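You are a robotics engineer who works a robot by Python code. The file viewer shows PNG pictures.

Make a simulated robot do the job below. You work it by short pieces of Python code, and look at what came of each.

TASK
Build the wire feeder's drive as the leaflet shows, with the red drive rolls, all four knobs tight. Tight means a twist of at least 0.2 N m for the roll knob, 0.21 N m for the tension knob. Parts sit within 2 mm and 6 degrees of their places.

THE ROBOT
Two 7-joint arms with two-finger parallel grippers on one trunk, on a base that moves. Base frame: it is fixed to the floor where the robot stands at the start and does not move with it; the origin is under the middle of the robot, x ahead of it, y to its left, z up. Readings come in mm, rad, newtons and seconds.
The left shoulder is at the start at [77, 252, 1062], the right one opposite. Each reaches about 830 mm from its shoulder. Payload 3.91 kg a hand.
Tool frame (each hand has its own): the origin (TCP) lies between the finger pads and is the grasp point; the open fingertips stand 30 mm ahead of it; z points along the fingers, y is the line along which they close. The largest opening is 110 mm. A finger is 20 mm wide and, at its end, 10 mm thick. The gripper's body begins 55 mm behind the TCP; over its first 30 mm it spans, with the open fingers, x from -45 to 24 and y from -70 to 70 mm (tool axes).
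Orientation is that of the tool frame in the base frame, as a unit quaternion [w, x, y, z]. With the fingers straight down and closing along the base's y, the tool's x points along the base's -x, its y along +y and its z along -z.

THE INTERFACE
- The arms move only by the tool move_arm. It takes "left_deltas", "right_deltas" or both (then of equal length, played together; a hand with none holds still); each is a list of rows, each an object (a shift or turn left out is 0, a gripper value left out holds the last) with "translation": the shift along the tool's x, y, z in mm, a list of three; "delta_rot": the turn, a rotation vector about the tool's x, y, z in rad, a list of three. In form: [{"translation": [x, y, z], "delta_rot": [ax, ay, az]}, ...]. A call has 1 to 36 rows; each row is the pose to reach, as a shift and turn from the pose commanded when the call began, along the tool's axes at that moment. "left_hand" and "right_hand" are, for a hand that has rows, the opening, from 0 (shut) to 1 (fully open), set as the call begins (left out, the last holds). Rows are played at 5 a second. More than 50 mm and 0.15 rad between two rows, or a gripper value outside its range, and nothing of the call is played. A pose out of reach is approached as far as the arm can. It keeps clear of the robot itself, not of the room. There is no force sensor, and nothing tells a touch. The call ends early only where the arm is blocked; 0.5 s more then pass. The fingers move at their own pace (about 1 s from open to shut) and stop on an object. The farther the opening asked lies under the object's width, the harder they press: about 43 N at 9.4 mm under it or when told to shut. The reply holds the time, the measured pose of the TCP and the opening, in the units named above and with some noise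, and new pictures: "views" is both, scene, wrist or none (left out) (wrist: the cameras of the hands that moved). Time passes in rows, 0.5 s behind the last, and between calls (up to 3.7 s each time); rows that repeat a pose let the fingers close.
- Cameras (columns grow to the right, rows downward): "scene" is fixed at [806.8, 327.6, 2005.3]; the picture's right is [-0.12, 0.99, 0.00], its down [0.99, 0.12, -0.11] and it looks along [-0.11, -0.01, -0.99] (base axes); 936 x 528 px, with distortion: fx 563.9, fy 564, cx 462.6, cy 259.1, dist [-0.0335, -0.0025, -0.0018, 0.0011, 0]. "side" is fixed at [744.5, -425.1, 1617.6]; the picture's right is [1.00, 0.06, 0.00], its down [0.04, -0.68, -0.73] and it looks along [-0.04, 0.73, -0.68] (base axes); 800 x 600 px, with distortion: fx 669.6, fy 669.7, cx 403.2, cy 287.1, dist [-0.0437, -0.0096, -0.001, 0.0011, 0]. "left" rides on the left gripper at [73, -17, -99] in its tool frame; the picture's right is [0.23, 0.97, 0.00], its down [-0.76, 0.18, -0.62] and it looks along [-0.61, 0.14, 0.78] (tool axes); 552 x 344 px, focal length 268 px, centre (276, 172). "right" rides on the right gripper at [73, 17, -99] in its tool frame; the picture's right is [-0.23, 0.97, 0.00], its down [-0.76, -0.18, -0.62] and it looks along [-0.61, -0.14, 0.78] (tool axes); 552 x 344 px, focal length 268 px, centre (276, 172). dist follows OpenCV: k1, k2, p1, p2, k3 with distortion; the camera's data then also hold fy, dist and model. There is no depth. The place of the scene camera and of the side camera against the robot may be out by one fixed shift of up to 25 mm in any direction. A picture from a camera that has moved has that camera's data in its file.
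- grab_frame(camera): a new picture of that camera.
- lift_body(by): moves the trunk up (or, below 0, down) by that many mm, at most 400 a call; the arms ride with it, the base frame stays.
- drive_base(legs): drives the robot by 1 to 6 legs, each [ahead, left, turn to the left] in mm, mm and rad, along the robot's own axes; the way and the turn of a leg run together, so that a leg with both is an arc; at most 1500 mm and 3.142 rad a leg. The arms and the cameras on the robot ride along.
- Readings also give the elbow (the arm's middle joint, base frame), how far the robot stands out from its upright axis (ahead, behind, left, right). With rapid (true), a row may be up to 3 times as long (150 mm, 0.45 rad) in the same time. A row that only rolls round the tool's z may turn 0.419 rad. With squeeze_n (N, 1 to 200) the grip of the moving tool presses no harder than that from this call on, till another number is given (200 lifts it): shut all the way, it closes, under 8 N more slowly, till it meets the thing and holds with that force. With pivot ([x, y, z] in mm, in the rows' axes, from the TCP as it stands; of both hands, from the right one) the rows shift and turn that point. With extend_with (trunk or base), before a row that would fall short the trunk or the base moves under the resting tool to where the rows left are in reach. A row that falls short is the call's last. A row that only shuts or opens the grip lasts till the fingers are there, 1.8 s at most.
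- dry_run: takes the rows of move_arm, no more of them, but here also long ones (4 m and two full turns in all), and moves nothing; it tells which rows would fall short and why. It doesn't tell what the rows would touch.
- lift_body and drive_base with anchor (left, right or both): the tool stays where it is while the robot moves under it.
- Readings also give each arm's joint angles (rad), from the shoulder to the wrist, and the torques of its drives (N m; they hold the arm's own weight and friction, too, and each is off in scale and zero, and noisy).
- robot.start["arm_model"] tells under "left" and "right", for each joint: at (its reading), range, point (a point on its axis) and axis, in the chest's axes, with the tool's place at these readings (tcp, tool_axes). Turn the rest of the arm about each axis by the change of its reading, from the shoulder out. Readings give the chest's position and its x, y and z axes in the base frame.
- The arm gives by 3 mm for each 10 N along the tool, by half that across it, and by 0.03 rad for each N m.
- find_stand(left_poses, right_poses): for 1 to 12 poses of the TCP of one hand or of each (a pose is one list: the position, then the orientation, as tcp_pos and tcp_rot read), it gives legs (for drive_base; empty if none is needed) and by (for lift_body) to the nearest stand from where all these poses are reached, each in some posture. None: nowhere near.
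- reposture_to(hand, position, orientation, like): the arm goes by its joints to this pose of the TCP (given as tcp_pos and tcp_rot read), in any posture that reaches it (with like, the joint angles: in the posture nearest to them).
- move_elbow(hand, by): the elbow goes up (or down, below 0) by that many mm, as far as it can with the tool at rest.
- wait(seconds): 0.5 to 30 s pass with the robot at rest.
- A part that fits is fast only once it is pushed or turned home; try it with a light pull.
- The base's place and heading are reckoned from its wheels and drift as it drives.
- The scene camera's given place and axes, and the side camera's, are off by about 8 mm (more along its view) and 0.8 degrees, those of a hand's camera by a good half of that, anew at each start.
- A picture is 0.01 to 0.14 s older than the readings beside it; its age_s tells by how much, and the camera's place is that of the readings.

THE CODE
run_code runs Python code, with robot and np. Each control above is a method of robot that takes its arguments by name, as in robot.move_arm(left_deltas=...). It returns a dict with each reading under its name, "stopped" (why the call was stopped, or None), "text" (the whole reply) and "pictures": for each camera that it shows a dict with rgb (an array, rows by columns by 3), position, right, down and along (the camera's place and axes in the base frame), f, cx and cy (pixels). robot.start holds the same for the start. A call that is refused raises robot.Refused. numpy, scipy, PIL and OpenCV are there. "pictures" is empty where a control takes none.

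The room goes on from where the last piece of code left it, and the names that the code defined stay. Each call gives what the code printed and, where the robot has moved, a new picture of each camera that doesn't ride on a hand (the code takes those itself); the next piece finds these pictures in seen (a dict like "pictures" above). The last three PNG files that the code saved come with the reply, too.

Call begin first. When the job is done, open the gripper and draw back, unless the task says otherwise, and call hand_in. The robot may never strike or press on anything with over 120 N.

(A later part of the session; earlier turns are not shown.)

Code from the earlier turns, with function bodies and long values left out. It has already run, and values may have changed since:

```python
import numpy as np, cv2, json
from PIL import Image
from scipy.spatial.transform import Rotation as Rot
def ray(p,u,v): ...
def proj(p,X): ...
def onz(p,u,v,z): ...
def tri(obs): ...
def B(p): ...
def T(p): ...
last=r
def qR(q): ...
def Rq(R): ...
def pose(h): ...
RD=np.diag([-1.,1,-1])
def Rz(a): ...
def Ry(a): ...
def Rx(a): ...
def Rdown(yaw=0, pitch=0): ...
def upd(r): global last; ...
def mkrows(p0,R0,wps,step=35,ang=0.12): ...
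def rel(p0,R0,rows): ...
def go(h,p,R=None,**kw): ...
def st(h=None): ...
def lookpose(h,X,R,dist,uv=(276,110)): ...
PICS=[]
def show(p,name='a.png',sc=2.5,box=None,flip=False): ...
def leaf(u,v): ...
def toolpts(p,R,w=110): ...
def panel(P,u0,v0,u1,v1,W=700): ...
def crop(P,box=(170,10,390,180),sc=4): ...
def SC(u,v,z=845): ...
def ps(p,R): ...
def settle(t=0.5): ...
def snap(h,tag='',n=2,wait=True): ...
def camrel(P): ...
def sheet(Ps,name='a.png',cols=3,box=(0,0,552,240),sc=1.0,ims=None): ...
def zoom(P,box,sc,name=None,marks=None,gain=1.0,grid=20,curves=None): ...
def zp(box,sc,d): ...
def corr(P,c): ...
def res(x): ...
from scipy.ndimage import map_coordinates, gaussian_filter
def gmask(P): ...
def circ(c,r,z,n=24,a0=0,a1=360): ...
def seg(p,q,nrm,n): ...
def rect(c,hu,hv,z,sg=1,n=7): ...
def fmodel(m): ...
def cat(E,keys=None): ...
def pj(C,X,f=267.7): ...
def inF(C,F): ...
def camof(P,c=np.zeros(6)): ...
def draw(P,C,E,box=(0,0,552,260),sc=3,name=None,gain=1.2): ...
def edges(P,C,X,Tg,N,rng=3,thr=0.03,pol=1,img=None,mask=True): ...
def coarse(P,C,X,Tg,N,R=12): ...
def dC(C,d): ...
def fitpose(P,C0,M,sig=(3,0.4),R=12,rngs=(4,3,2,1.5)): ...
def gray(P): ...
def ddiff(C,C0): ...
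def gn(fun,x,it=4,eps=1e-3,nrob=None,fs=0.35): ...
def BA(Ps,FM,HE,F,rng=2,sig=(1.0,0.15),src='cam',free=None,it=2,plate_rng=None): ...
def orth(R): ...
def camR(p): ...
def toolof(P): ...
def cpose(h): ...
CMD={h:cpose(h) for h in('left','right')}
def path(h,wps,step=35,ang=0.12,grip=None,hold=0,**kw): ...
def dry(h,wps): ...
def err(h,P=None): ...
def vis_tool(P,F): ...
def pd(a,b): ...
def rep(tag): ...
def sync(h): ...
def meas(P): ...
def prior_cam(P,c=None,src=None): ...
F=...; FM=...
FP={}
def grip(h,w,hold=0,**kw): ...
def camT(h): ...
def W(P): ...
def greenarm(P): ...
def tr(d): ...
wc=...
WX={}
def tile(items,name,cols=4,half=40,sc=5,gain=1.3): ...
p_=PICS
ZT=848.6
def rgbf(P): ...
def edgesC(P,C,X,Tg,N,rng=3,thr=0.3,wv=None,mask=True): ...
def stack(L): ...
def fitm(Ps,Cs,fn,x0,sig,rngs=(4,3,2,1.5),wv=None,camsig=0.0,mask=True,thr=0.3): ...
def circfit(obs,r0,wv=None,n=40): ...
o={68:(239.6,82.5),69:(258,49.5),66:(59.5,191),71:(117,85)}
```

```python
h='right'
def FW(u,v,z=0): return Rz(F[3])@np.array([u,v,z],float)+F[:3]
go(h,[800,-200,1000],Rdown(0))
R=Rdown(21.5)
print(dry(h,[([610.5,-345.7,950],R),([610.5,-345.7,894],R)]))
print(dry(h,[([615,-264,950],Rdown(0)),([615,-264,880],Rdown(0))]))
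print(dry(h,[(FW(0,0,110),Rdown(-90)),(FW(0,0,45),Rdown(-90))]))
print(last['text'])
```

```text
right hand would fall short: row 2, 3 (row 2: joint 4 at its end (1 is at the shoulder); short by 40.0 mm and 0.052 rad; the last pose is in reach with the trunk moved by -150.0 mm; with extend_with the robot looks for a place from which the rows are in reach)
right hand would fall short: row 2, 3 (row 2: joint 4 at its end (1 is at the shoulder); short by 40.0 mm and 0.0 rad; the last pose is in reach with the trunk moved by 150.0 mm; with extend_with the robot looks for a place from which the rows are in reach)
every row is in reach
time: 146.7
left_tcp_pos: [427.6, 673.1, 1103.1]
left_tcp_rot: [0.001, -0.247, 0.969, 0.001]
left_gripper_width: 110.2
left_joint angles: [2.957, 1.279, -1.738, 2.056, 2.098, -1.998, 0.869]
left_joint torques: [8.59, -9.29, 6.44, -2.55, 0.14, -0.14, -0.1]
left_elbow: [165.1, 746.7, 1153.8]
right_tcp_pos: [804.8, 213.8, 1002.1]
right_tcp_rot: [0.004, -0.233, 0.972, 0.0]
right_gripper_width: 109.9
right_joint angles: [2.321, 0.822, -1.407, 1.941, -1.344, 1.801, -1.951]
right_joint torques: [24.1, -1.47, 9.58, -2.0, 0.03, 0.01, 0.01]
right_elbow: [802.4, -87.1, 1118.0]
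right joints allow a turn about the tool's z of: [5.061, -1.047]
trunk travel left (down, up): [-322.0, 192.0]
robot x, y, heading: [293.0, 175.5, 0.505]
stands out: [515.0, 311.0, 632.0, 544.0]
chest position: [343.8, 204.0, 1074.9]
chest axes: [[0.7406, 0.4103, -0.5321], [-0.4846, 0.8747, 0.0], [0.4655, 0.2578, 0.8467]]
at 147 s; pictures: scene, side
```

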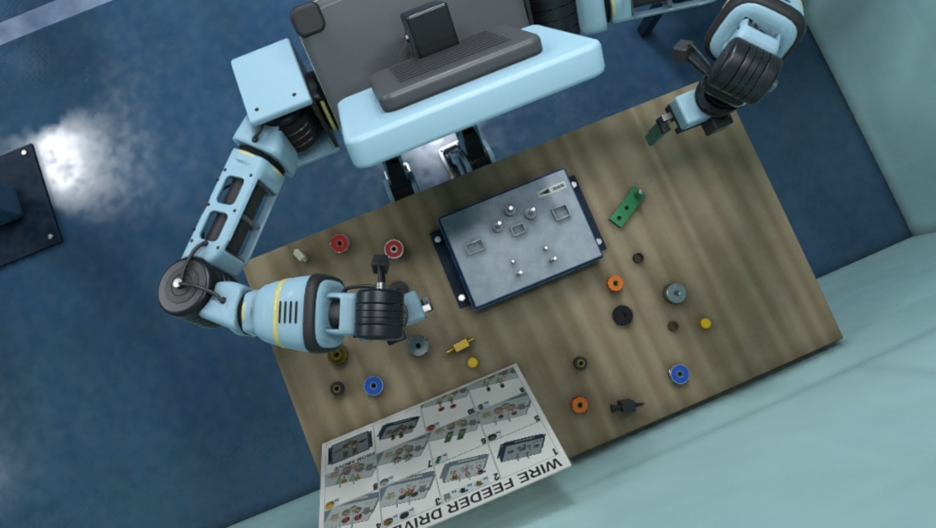

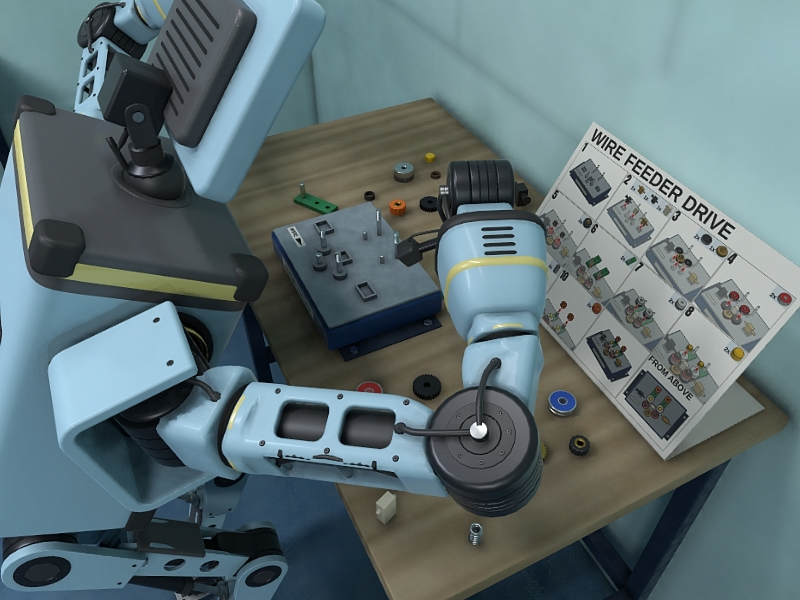

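```python
OCC=[]
def occluded(C,X,occ,mg=1.2):
    out=np.zeros(len(X),bool)
    if not occ: return out
    d=C[0]-X; d/=np.linalg.norm(d,axis=1)[:,None]; t=np.arange(0.5,130,1.0); S=X[:,None,:]+t[None,:,None]*d[:,None,:]
    for o in occ:
        if o[0]=='cyl': _,u,v,r,z0,z1=o; out|=(((S[...,0]-u)**2+(S[...,1]-v)**2<(r+mg)**2)&(S[...,2]>z0-0.5)&(S[...,2]<z1+mg)).any(1)
        elif o[0]=='box': _,u0,u1,v0,v1,z0,z1=o; out|=((S[...,0]>u0-mg)&(S[...,0]<u1+mg)&(S[...,1]>v0-mg)&(S[...,1]<v1+mg)&(S[...,2]>z0-0.5)&(S[...,2]<z1+mg)).any(1)
        elif o[0]=='tool':
            _,p,R,lo,hi=o; Q=(S-p)@R; out|=((Q>np.array(lo)-mg)&(Q<np.array(hi)+mg)).all(2).any(1)
        elif o[0]=='tcyl':
            _,p,R,x,y,r,z0,z1=o; Q=(S-p)@R; out|=(((Q[...,0]-x)**2+(Q[...,1]-y)**2<(r+mg)**2)&(Q[...,2]>z0-mg)&(Q[...,2]<z1+mg)).any(1)
    return out
HELD={'left':[], 'right':[]}
EXTRA={}
def toolF(C,h):
    cp,cR=camT(h); R=C[1]@cR.T; return C[0]-R@cp,R
def loc(P,R=3,sig=(0.6,0.06),show=None,box=(60,0,500,230),sc=4):
    h=P['hand']; C0=inF(prior_cam(P),F); E=fmodel(FM); E.update(EXTRA); M=cat(E); p,Rt=toolF(C0,h); w=P['w']
    occ=OCC+[(o[0],p,Rt)+tuple(o[1:]) for o in HELD[h]]+[('tool',p,Rt,(-10,w/2,-60),(10,w/2+12,30)),('tool',p,Rt,(-10,-w/2-12,-60),(10,-w/2,30))]
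    vis=~occluded(C0,M[0],occ); M=[m[vis] for m in M]
    C,d,e,n=fitpose(P,C0,M,sig=sig,R=R,rngs=(2.5,1.8,1.5)); P['C']=C; P['fit']=(d,round(e,2),int(n))
    if show: zoom(P,box,sc,show,marks=pj(C,M[0]))
    return toolF(C,h)
def updF(P,a=1.0):
    global F
    p,R=toolF(P['C'],P['hand']); pm,Rm=P['ms']; yaw=Rot.from_matrix(Rm@R.T).as_euler('ZYX',degrees=True)[0]
    # keep the feeder centre consistent
    Fn=np.r_[pm-Rz(yaw)@p,yaw]; F=F+a*(Fn-F); return F
def drive(da,db,dth=0):
    r=upd(robot.drive_base(legs=[[da,db,dth]])); settle()
    for k in('left','right'): sync(k)
    x,y,hd=last['robot x, y, heading']; print('base',T([x,y,0])[:2],hd)
def relocal(h,yaw=0):
    R=Rdown(yaw,-5); p=lookpose(h,FW(0,0,0),R,255,(276,90)); go(h,p,R); P=snap(h); loc(P,R=14,sig=(6,0.5)); print('fit',P['fit']); Fo=F.copy(); updF(P); loc(P); updF(P); print('F',F,'change',F-Fo,P['fit']); return P
F_survey=F.copy()
def S2W(p):  # survey coordinates -> present coordinates
    q=Rz(F_survey[3]).T@(np.array(p,float)-F_survey[:3]); return Rz(F[3])@q+np.r_[F[:2],F_survey[2]]
go('left',[780,380,1050],Rdown())
drive(-70,0)
P=relocal('right')
c=S2W([610.5,-345.7,885]); print(c); R=Rdown(21.5)
print(dry(h,[([c[0],c[1],950],R),([c[0],c[1],894],R)]))
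```

```text
base [264.87  15.72] 0.503
fit (array([ 0.3 ,  0.07, -0.42, -0.13, -0.07,  0.02]), np.float64(0.23), 391)
F [736.07  77.62 902.34  -0.45] change [-0.22 -0.07 -0.56  0.05] (array([ 0.01, -0.04,  0.03, -0.08, -0.02, -0.02]), np.float64(0.23), 391)
[ 610.64 -345.88  885.  ]
every row is in reach
at 152 s; pictures: scene, side
```

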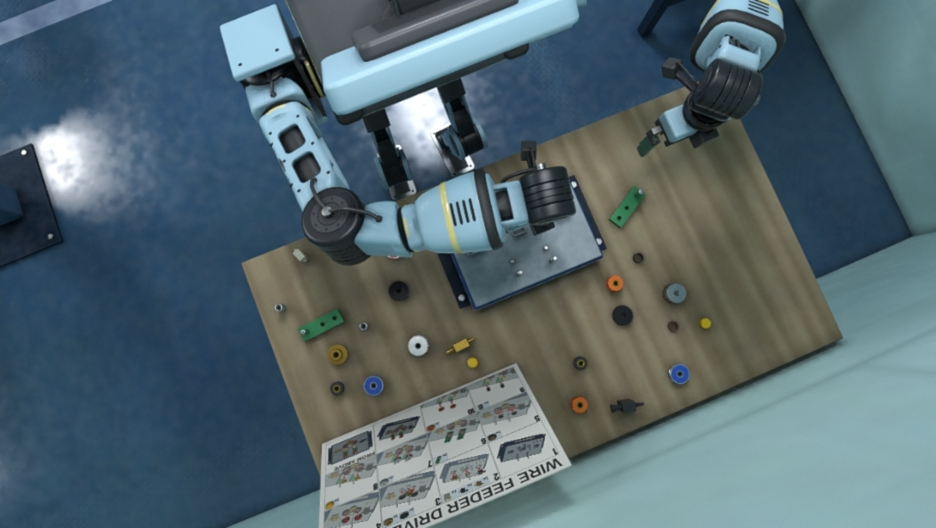

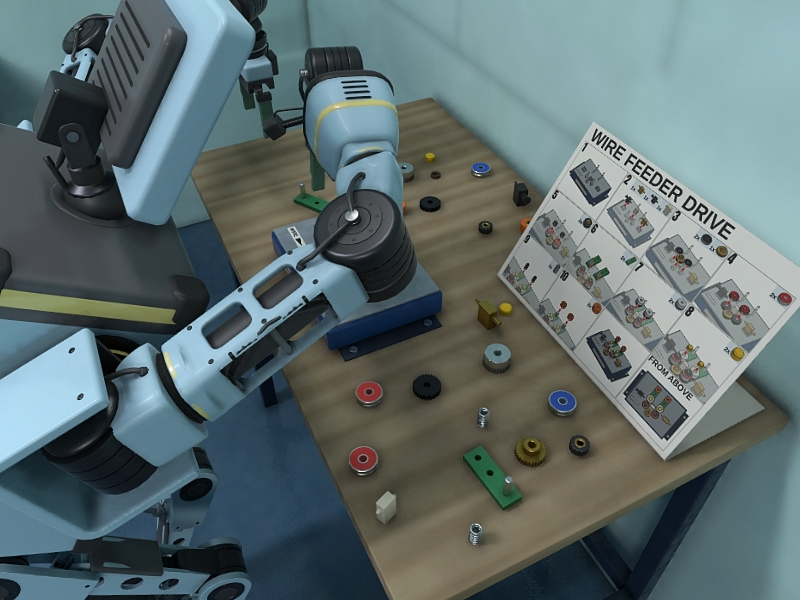

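```python
def boxe(cam,Rb,c,hx,hy,hz,n=10,which='all'):
    # visible edges of a box (centre c, axes Rb); cam is only used for visibility
    q=Rb.T@(cam-c); hs=np.array([hx,hy,hz]); L=[]
    vis=lambda ax,s_: q[ax]*s_>hs[ax]
    for ax in range(3):
        o=[k for k in range(3) if k!=ax]
        for s1 in(-1,1):
            for s2 in(-1,1):
                if vis(o[0],s1) or vis(o[1],s2):
                    p=np.zeros(3);p[o[0]]=s1*hs[o[0]];p[o[1]]=s2*hs[o[1]]; e=np.zeros(3);e[ax]=hs[ax]; nn=np.zeros(3);nn[o[0]]=s1;nn[o[1]]=s2
                    L.append((p-e,p+e,nn))
    return L
def segs(L,Rb,c,n=10): return stack([seg(c+Rb@a,c+Rb@b,Rb@nn,n) for a,b,nn in L])
def fitbox(Ps,c,yaw,dims,sig=(3,3,0.5,4),rngs=(5,3,2,1.5),name='a.png',dsig=0.01):
    Cs=[prior_cam(P) for P in Ps]; C=Cs[0]
    def fn(x):
        L=boxe(C[0],Rz(yaw),np.array(c,float),*(np.array(dims)/2)); sc=x[4:7]/np.array(dims)
        return segs([(a*sc,b*sc,n) for a,b,n in L],Rz(x[3]),x[:3])
    x,e,n=fitm(Ps,Cs,fn,[*c,yaw,*dims],[*sig,dsig,dsig,dsig],rngs=rngs)
    uv=pj(C,fn(x)[0]); m=uv.mean(0); zoom(Ps[0],(m[0]-70,m[1]-55,m[0]+70,m[1]+55),7,name,marks=uv); print('box',x,e,n); return x
def fix(h,p,R=None,n=1):
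    # go to p so that the measured pose is p
    R=CMD[h][1] if R is None else R
    go(h,p,R)
    for i in range(n):
        a=cpose(h);b=pose(h); pm=(a[0]+b[0])/2; Rm=orth(a[1]+b[1])
        go(h,CMD[h][0]+np.array(p)-pm,R@Rm.T@CMD[h][1]); 
    sync2(h,p,R)
def sync2(h,p,R): CMD[h]=(np.array(p,float),R)
h='right'; R=Rdown(21.5)
path(h,[([650,-200,1020],Rdown(10)),([c[0],c[1],960],R)],grip=36/110); fix(h,[c[0],c[1],930],R)
P=snap(h); x=fitbox([P],[c[0],c[1],ZT+18.25],21.5,(21.3,13.6,36.5),dsig=0.3)
```

```text
box [ 610.9  -344.52  866.97   22.04   21.59   13.54   36.54] 0.21 84
at 157 s; pictures: scene, side, a.png
```

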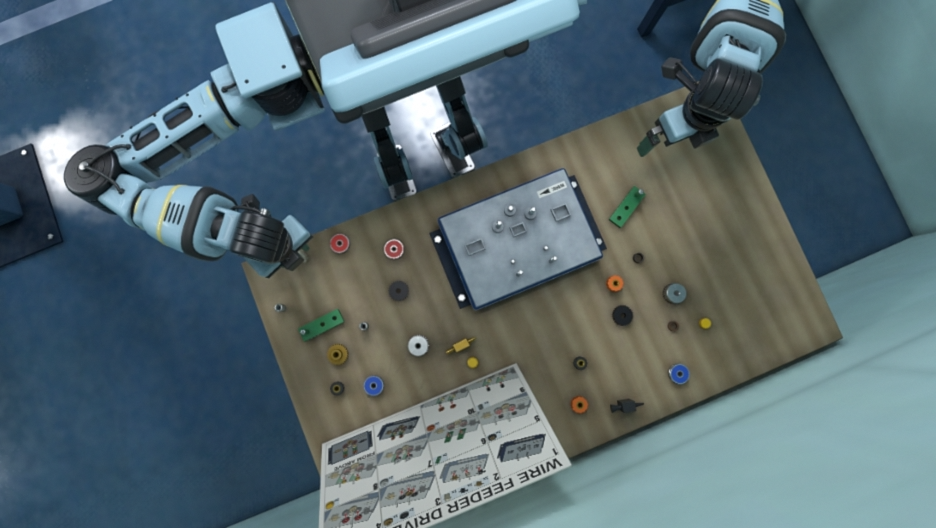

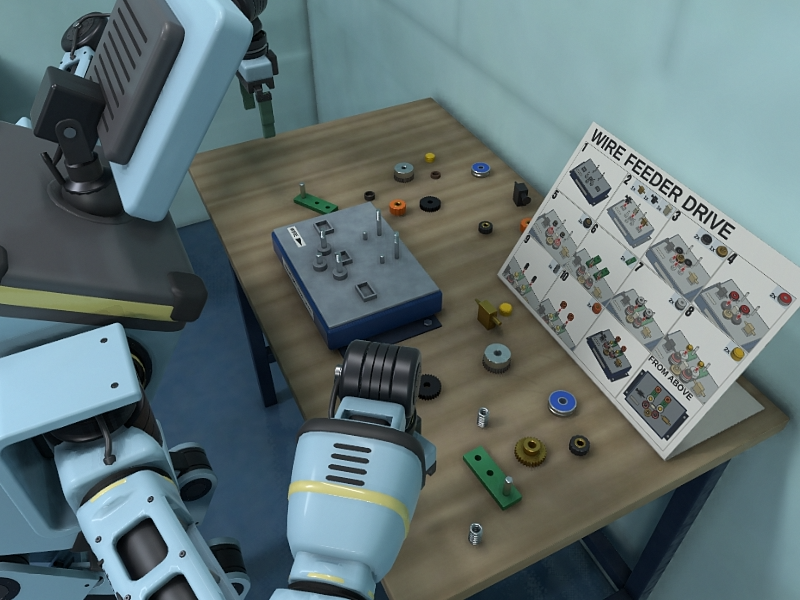

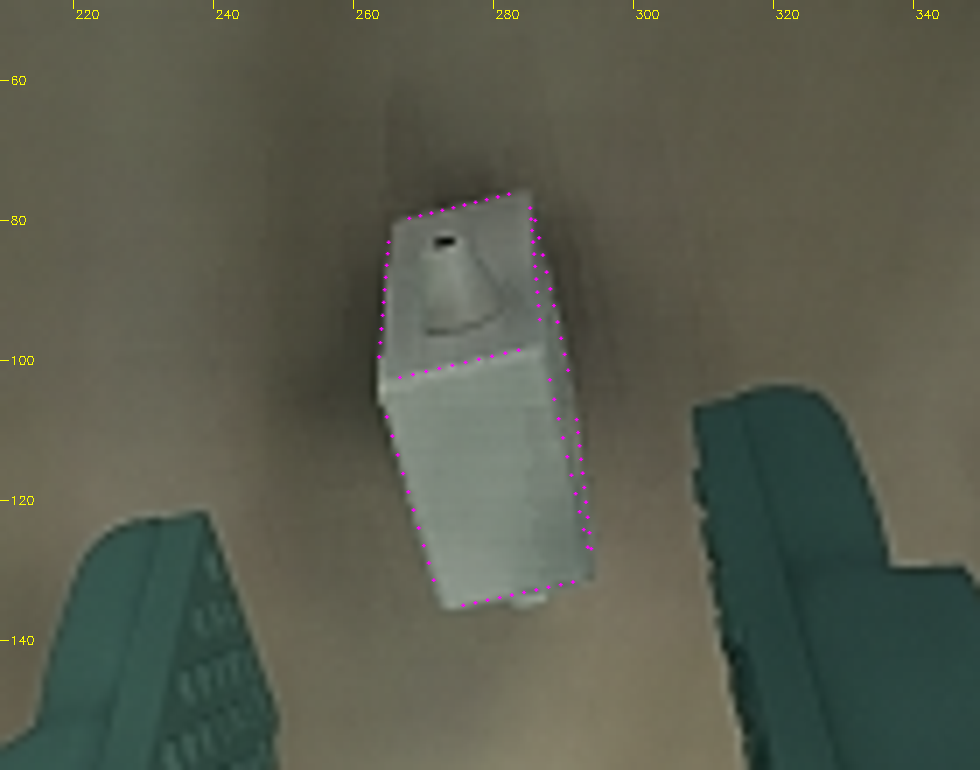

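```python
R=Rdown(22); go(h,[610.9,-344.7,893.6],R,step=15); P=snap(h); print(P['ms'][0]); x=fitbox([P],x[:3],22,(21.5,13.6,36.5))
print('in tool',P['ms'][1].T@(x[:3]-P['ms'][0]))
grip(h,0,hold=1,squeeze_n=200); P1=snap(h); print(P1['w'],P1['ms'][0])
go(h,CMD[h][0]+[0,0,60],step=20); P2=snap(h); print(P2['w'])
Image.fromarray(np.hstack([zoom(P1,(230,70,330,200),7,gain=1.4),zoom(P2,(230,70,330,200),7,gain=1.4)])).save('b.png')
```

```text
Traceback (most recent call last):
  File "code33", line 2, in <module>
    R=Rdown(22); go(h,[610.9,-344.7,893.6],R,step=15); P=snap(h); print(P['ms'][0]); x=fitbox([P],x[:3],22,(21.5,13.6,36.5))
                                                                        ~^^^^^^
KeyError: 'ms'
at 159 s; pictures: scene, side
```

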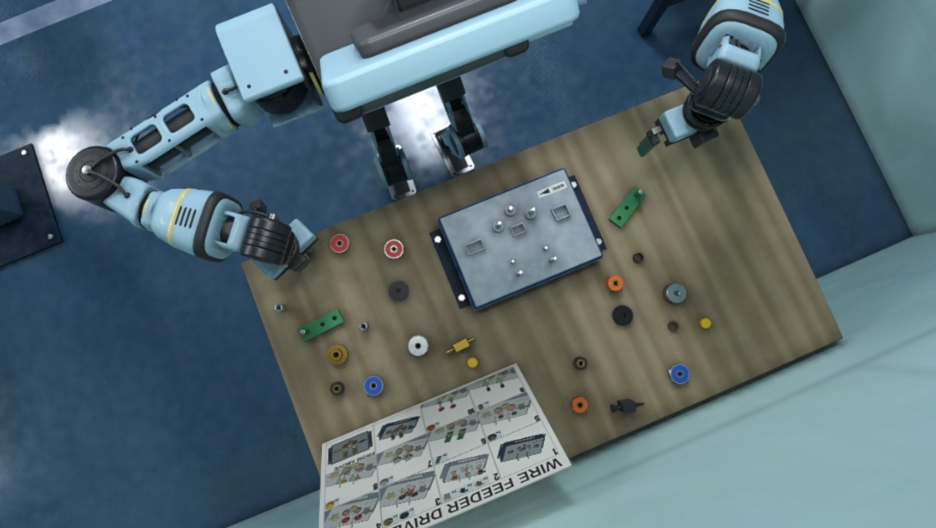

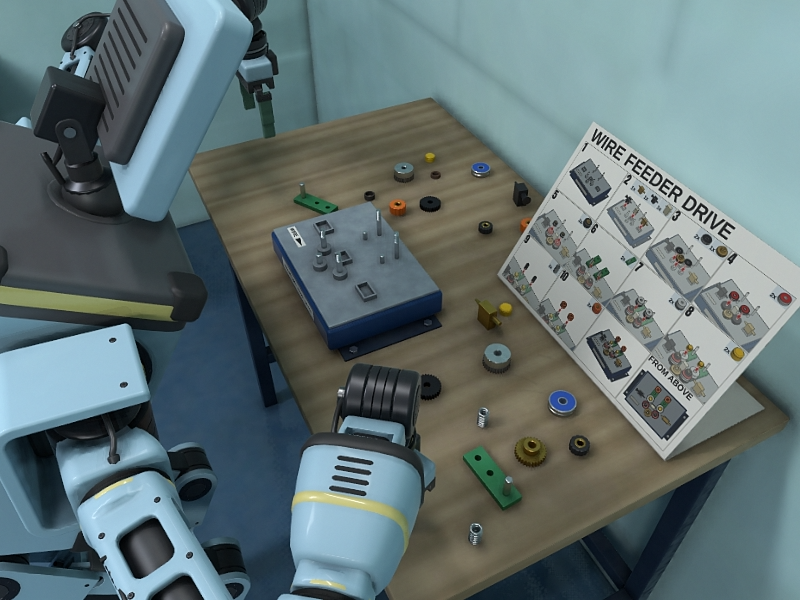

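```python
_snap0=snap
def snap(h,tag='',n=2,wait=True):
    P=_snap0(h,tag,n,wait); P['ms']=meas(P); return P
P=snap(h); print(P['ms'][0]); x=fitbox([P],x[:3],22,(21.5,13.6,36.5))
it=P['ms'][1].T@(x[:3]-P['ms'][0]); print('in tool',it)
assert abs(it[1])<1.5
grip(h,0,hold=1,squeeze_n=200); P1=snap(h); print(P1['w'],P1['ms'][0])
go(h,CMD[h][0]+[0,0,60],step=20); P2=snap(h); print(P2['w'])
Image.fromarray(np.hstack([zoom(P1,(230,70,330,200),7,gain=1.4),zoom(P2,(230,70,330,200),7,gain=1.4)])).save('b.png')
```

```text
[ 611.52 -345.32  892.99]
box [ 610.48 -345.24  867.34   21.97   21.5    13.6    36.5 ] 0.22 88
in tool [ 0.95  0.46 25.65]
12.7 [ 611.54 -345.27  893.03]
12.7
at 162 s; pictures: scene, side, a.png, b.png
```

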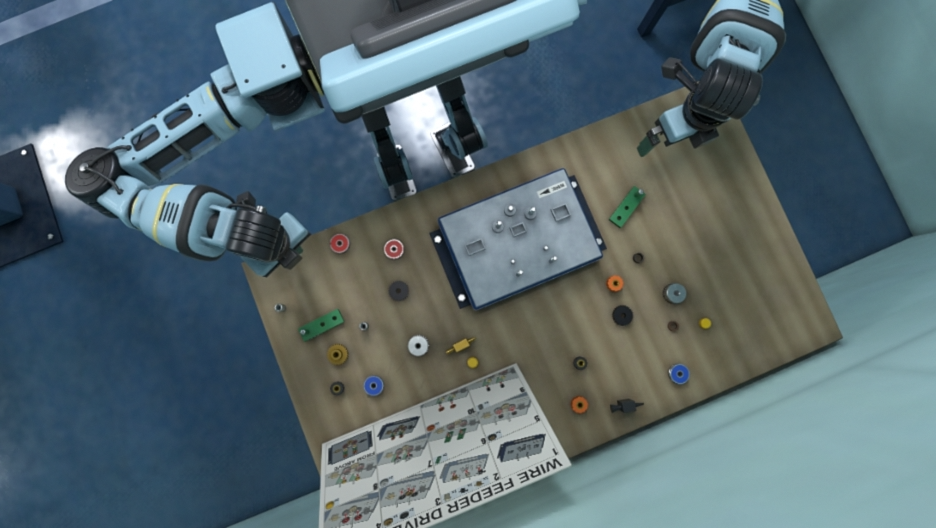

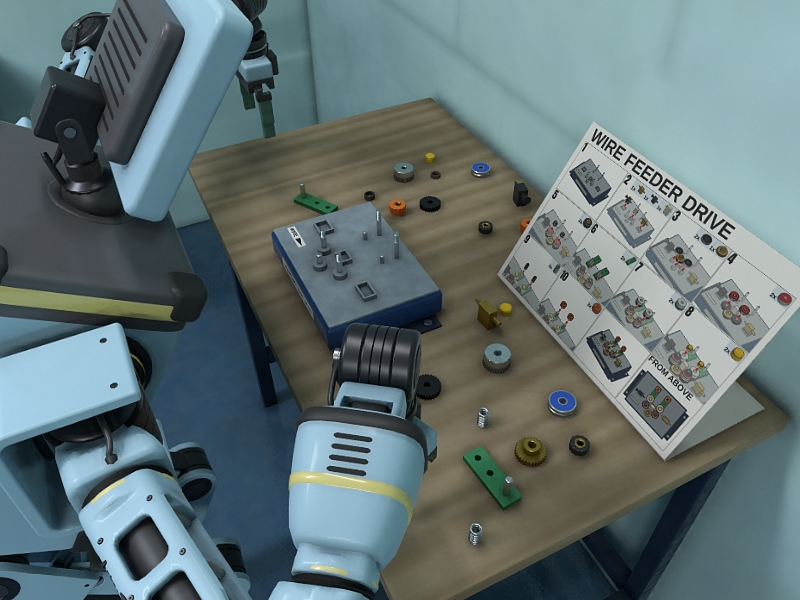

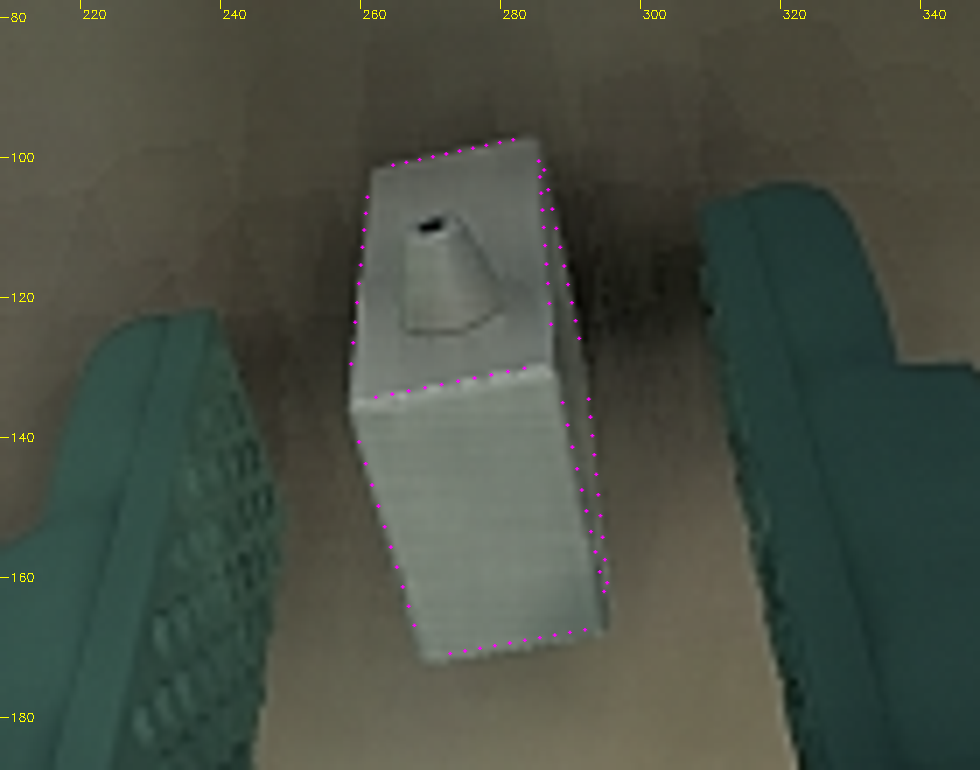

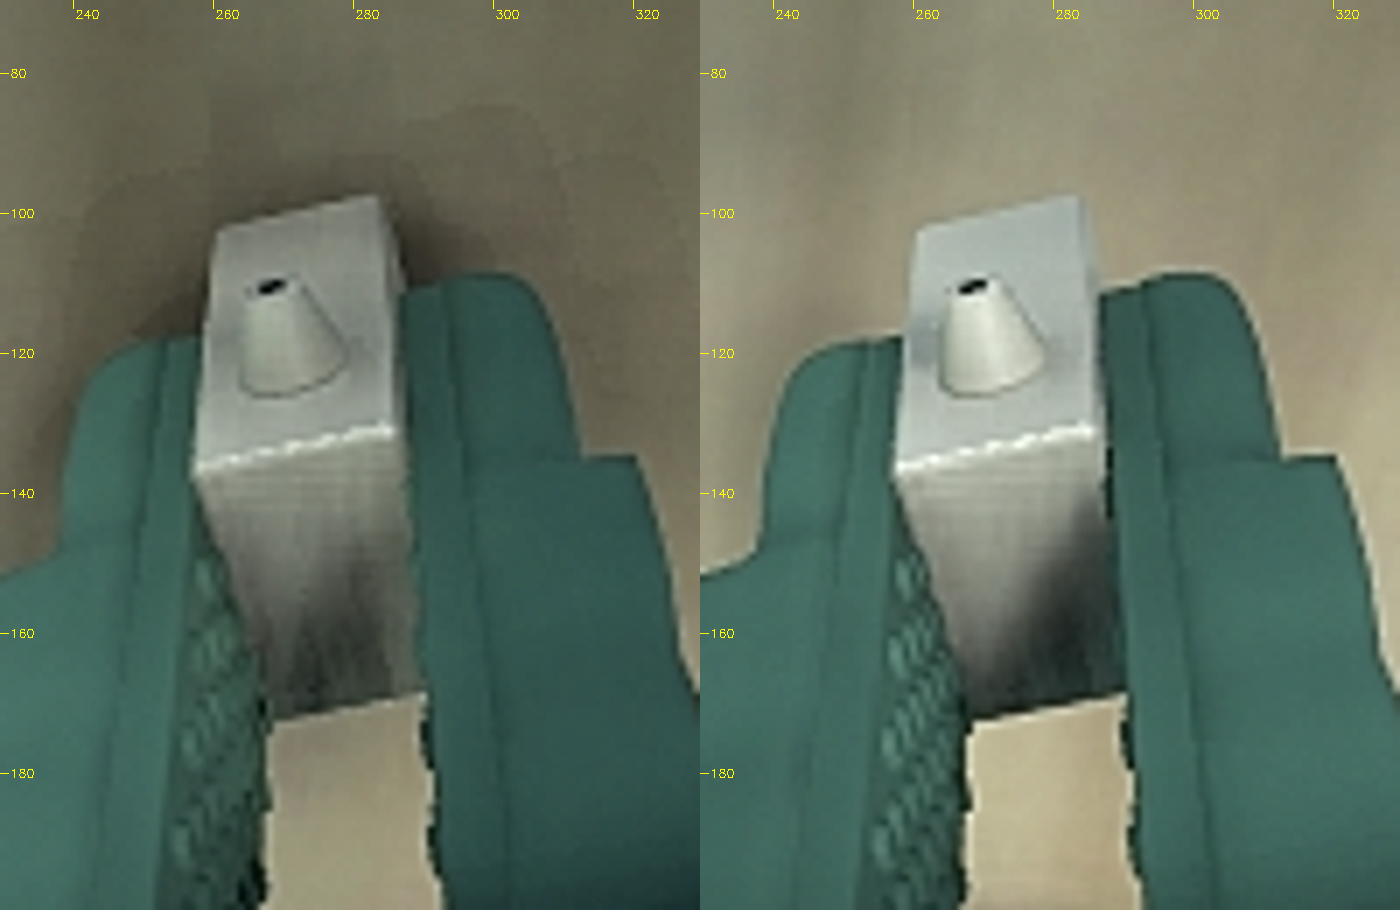

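```python
def inhand_box(P,c,dims,name='b.png',sig=(1.5,0.4,0.7,1.5)):
    h=P['hand']; C=camT(h); hx,hy,hz=np.array(dims)/2
    L=[(np.array([hx,-hy,s_*hz]),np.array([hx,hy,s_*hz]),np.array([1.,0,s_])) for s_ in(-1,1)]+[(np.array([-hx,-hy,-hz]),np.array([-hx,hy*0.5,-hz]),np.array([-1.,0,-1]))]
    if h=='left': L[2]=(np.array([-hx,-hy*0.5,-hz]),np.array([-hx,hy,-hz]),np.array([-1.,0,-1]))
    L+=[(np.array([hx,s_*hy,-hz]),np.array([hx,s_*hy,hz]),np.array([1.,s_,0])) for s_ in(-1,1)]
    fn=lambda x:segs(L,Ry(x[3]),x[:3],12)
    x,e,n=fitm([P],[C],fn,[*c,0],sig,rngs=(3,2,1.5),mask=False)
    uv=pj(C,fn(x)[0]); m=uv.mean(0); zoom(P,(m[0]-45,m[1]-55,m[0]+45,m[1]+65),7,name,marks=uv,gain=1.3); print('inhand',x,e,n); return x
xh=inhand_box(P2,[0.95,0,25.9],(21.5,13.6,36.5))
off=xh[:3]+Ry(xh[3])@[0,0,18.25]; print(off)
HELD[h]=[('tool',(-17,-7,7),(18,7,44.5))]
def servo(h,off,tgt,yaw,Rrel=np.eye(3),n=4,tol=0.2,ztol=0.7,show=None,**kw):
    # bring the tool point off to tgt (feeder frame), with the part's axes (tool axes @ Rrel) upright at yaw
    Rw=Rdown(yaw)@Rrel.T
    for i in range(n+1):
        P=snap(h,wait=False); p,R=loc(P,show=show,**kw); X=p+R@off; e=np.array(tgt)-X; rv=Rot.from_matrix(Rw@R.T).as_rotvec()
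        print('  servo',i,'err',e,'rot',np.degrees(rv),P['fit'][1:])
        if (np.hypot(*e[:2])<tol and abs(e[2])<ztol and np.degrees(np.linalg.norm(rv))<0.35) or i==n: break
        assert np.linalg.norm(e)<12 and np.linalg.norm(rv)<0.1
        Rf=Rz(F[3]); dR=Rot.from_rotvec(Rf@rv).as_matrix() if np.degrees(np.linalg.norm(rv))>0.2 else np.eye(3)
        p0,R0=CMD[h]; R1=dR@R0; go(h,p0+Rf@e+R0@off-R1@off,R1,hold=1)
    return P,X
def over(h,off,tgt,yaw,Rrel=np.eye(3)):
    R=Rz(F[3])@Rdown(yaw)@Rrel.T; return FW(*tgt)-R@off,R
p,R=over(h,off,(0,0,75),-90)
path(h,[([640,-300,1030],Rdown(0)),(p+[0,0,10],R)]); fix(h,p,R)
P,X=servo(h,off,(0,0,75),-90,n=1)
go(h,CMD[h][0]-[0,0,60],step=20)
P,X=servo(h,off,(0,0,14),-90,show='a.png')
```

```text
inhand [ 1.19  0.09 24.85 -0.03] 0.21 60
[ 1.18  0.09 43.1 ]
  servo 0 err [-1.32  0.33  1.16] rot [ 0.14  0.2  -0.19] (np.float64(0.3), 188)
  servo 1 err [-0.46 -0.18 -0.82] rot [-0.06 -0.23 -0.17] (np.float64(0.29), 189)
  servo 0 err [0.18 0.74 0.74] rot [-0.08 -0.36 -0.09] (np.float64(0.43), 139)
  servo 1 err [-0.09 -0.4  -0.05] rot [0.09 0.11 0.39] (np.float64(0.46), 131)
  servo 2 err [-0.13  0.36  0.06] rot [-0.41  0.38 -0.08] (np.float64(0.43), 139)
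  servo 3 err [-0.12 -0.35 -0.81] rot [ 0.34 -0.24 -0.1 ] (np.float64(0.48), 132)
  servo 4 err [ 0.77 -0.78 -0.88] rot [-0.14 -0.07 -0.06] (np.float64(0.42), 135)
at 172 s; pictures: scene, side, b.png, a.png
```

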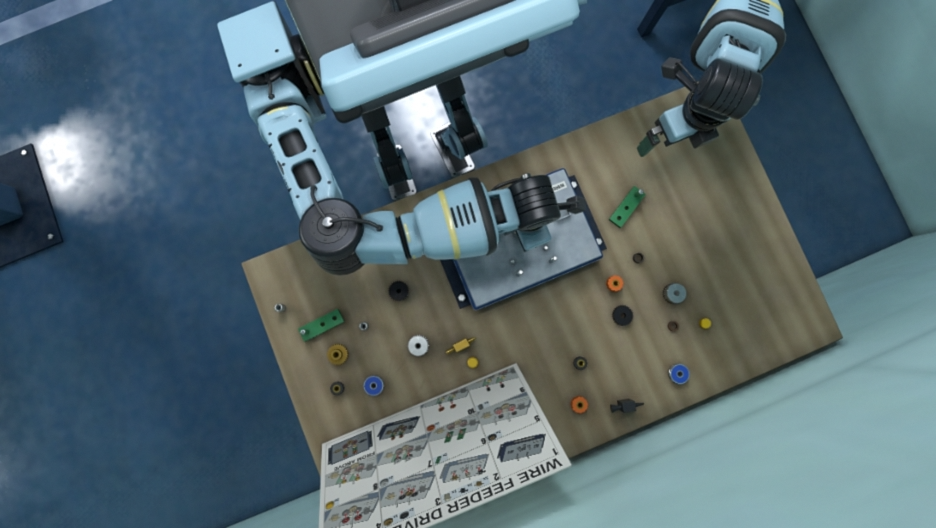

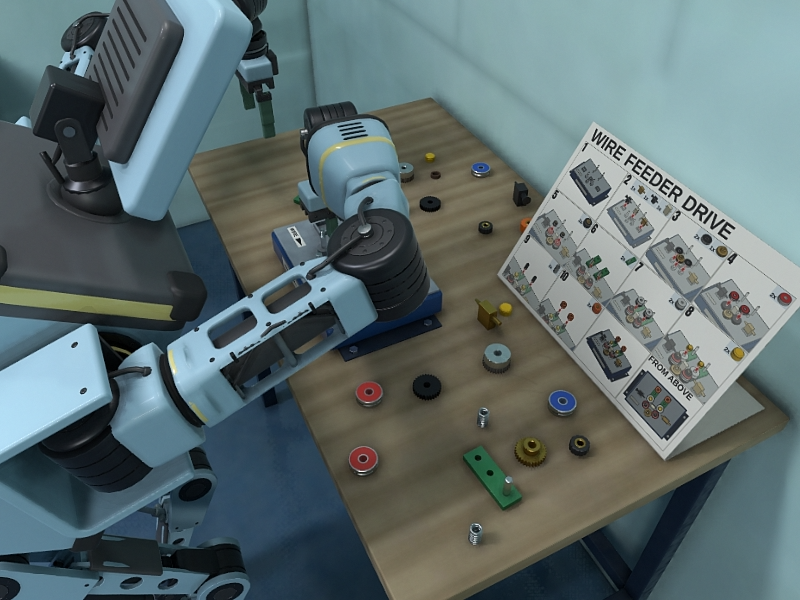

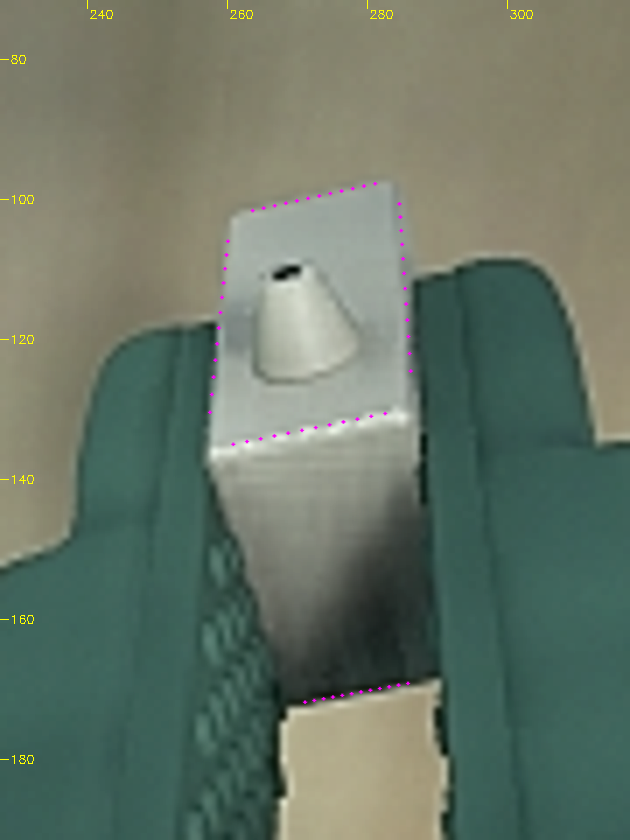

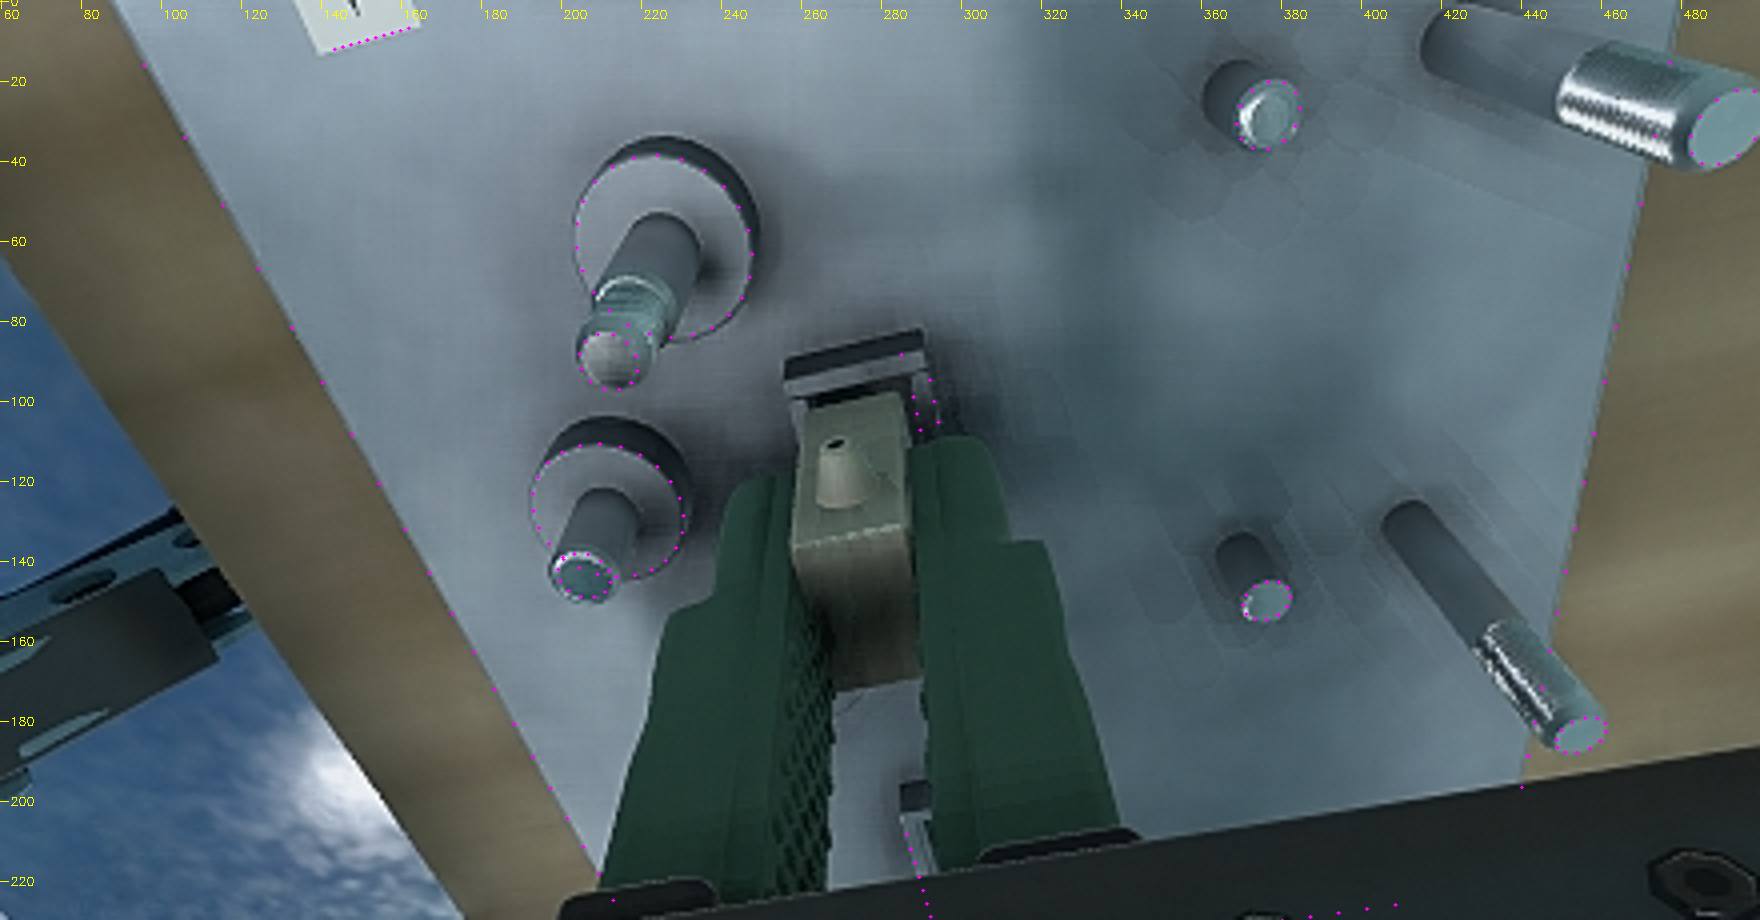

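```python
HELD[h]=[('tool',(-9.6,-6.8,6.6),(12,6.8,43.1))]
def servo(h,off,tgt,yaw,Rrel=np.eye(3),n=5,tol=0.2,ztol=0.9,rtol=0.5,show=None,gain=0.85,quiet=False,**kw):
    Rw=Rdown(yaw)@Rrel.T
    for i in range(n+1):
        P=snap(h,wait=False); p,R=loc(P,show=show,**kw); X=p+R@off; e=np.array(tgt)-X; rv=Rot.from_matrix(Rw@R.T).as_rotvec(); ra=np.degrees(np.linalg.norm(rv))
        done=(np.hypot(*e[:2])<tol and abs(e[2])<ztol and (ra<rtol or i>=2)) or i==n
        if done or not quiet: print('  servo',i,'err',e,'rot',np.degrees(rv),P['fit'][1:])
        if done: break
        assert np.linalg.norm(e)<12 and np.linalg.norm(rv)<0.15
        Rf=Rz(F[3]); dR=Rot.from_rotvec(Rf@rv).as_matrix() if (ra>rtol and i<2) else np.eye(3)
        if abs(e[2])<ztol: e[2]=0
        p0,R0=CMD[h]; R1=dR@R0; go(h,p0+Rf@e*(1 if np.linalg.norm(e)>1.5 else gain)+R0@off-R1@off,R1,hold=1)
    return P,X
def tq(h): return np.array(last[h+'_joint torques'])
def state(h,off,show=None,tag='',**kw):
    P=snap(h,wait=False); p,R=loc(P,show=show,**kw); X=p+R@off
    Xc=Rz(F[3]).T@(CMD[h][0]+CMD[h][1]@off-F[:3]); e=Rot.from_matrix(R@RD).as_euler('ZYX',degrees=True)
    print(tag,'at',X,'cmd',Xc,'ypr',e,'w',P['w'],'tq',tq(h),P['fit'][1:]); return P,X
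def dz(h,d,hold=1,step=3,**kw): return go(h,CMD[h][0]+[0,0,d],step=step,hold=hold,**kw)
P,X=servo(h,off,(0,0,12),-90,tol=0.15)
P,X=state(h,off)
dz(h,-5); P,X=state(h,off,'a.png',box=(200,50,360,200),sc=6)
```

```text
servo 0 err [ 0.77 -0.76 -2.9 ] rot [-0.13 -0.07 -0.06] (np.float64(0.41), 148)
  servo 1 err [-1.12 -0.2  -0.5 ] rot [-0.19 -0.08 -0.07] (np.float64(0.46), 144)
  servo 2 err [ 0.35  0.26 -0.18] rot [-0.16 -0.04 -0.1 ] (np.float64(0.46), 152)
  servo 3 err [ 0.34  0.33 -0.33] rot [-0.16 -0.04 -0.1 ] (np.float64(0.44), 152)
  servo 4 err [ 0.01 -0.68 -0.31] rot [-0.13 -0.13 -0.09] (np.float64(0.51), 145)
  servo 5 err [ 0.35  0.24 -0.29] rot [-0.16 -0.07 -0.1 ] (np.float64(0.47), 156)
 at [-0.35 -0.24 12.28] cmd [-1.06 -0.32 13.21] ypr [-89.9    0.16  -0.07] w 12.7 tq [27.14  1.44  9.71 -2.27 -0.09 -0.09 -0.1 ] (np.float64(0.46), 155)
 at [0.43 0.1  6.79] cmd [-1.06 -0.32  8.21] ypr [-89.94   0.15  -0.05] w 12.7 tq [26.15  1.11  9.23 -1.87 -0.17 -0.07 -0.08] (np.float64(0.49), 147)
at 175 s; pictures: scene, side, a.png
```

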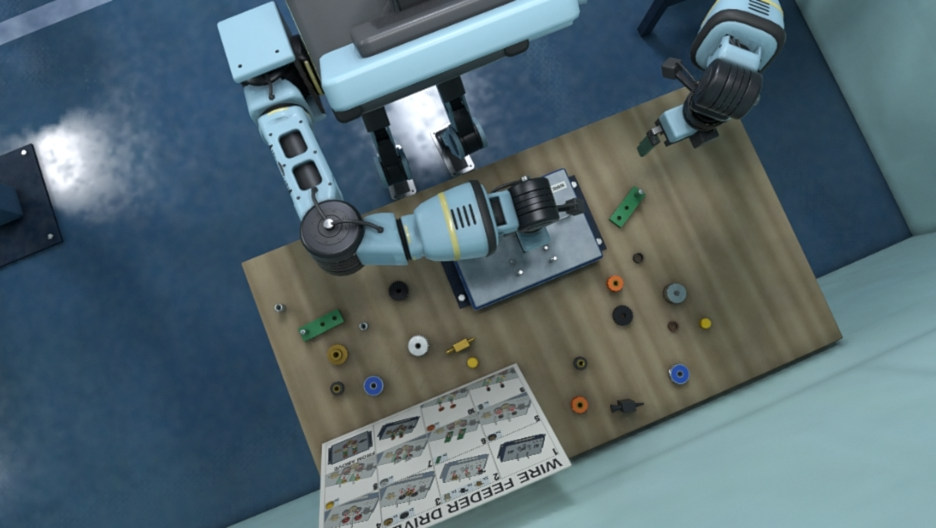

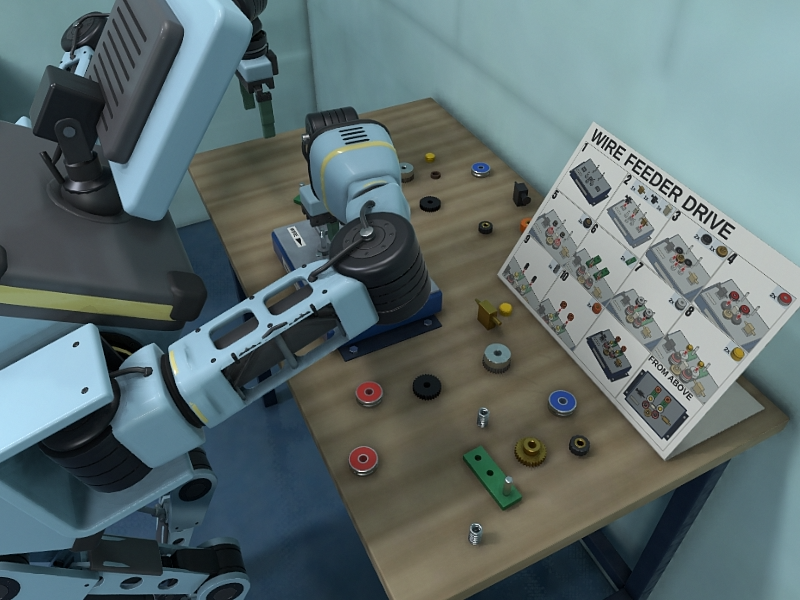

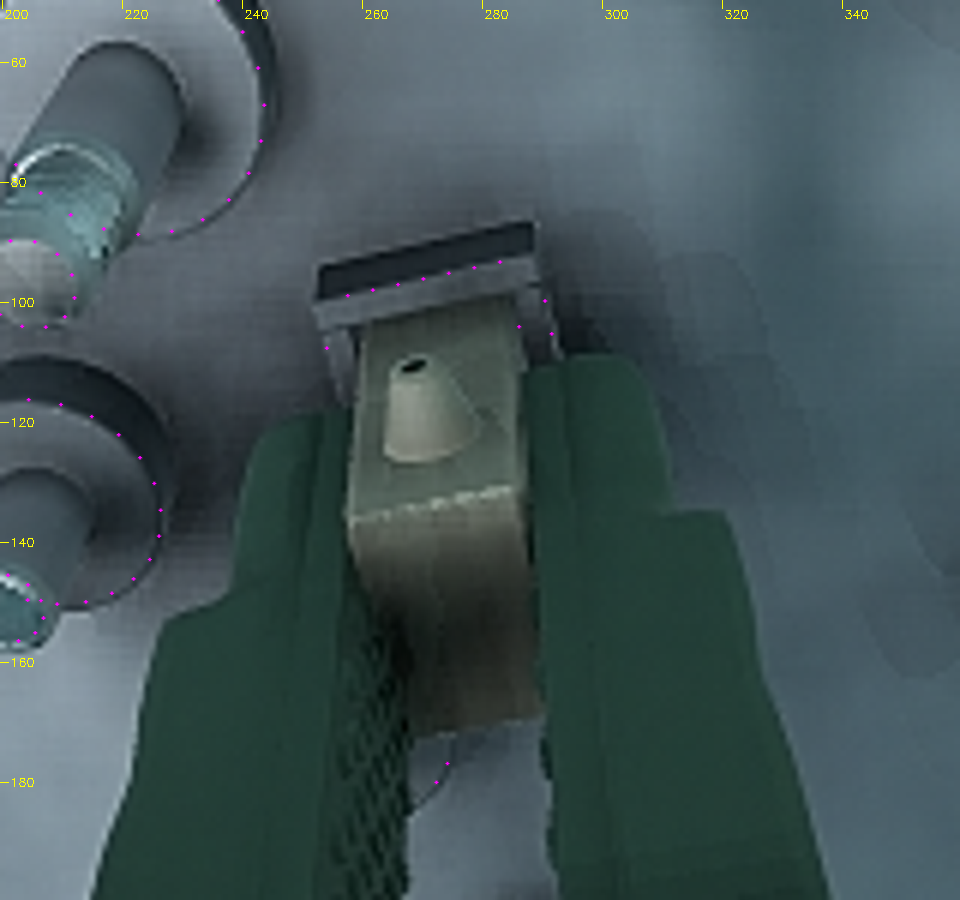

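```python
for d in(-4,-3,-2,-3):
    dz(h,d); P,X=state(h,off,'a.png',box=(200,50,360,200),sc=6)
```

```text
at [0.49 0.12 2.56] cmd [-1.06 -0.32  4.21] ypr [-89.95   0.09  -0.12] w 12.7 tq [26.49  0.92  9.51 -2.07 -0.15 -0.2  -0.01] (np.float64(0.48), 137)
 at [0.48 0.2  1.96] cmd [-1.06 -0.32  1.21] ypr [-89.95   0.16  -0.08] w 12.7 tq [23.93  0.49  7.88 -1.76 -0.11 -0.16 -0.02] (np.float64(0.46), 139)
 at [0.55 0.31 1.89] cmd [-1.06 -0.32 -0.79] ypr [-90.     0.03  -0.12] w 12.7 tq [22.17  0.4   6.68 -1.34 -0.11 -0.76 -0.05] (np.float64(0.46), 139)
 at [0.56 0.37 1.86] cmd [-1.06 -0.32 -3.79] ypr [-89.97   0.24  -0.06] w 12.7 tq [18.86  0.42  3.76 -1.6  -0.33 -0.35 -0.05] (np.float64(0.45), 151)
at 177 s; pictures: scene, side, a.png
```

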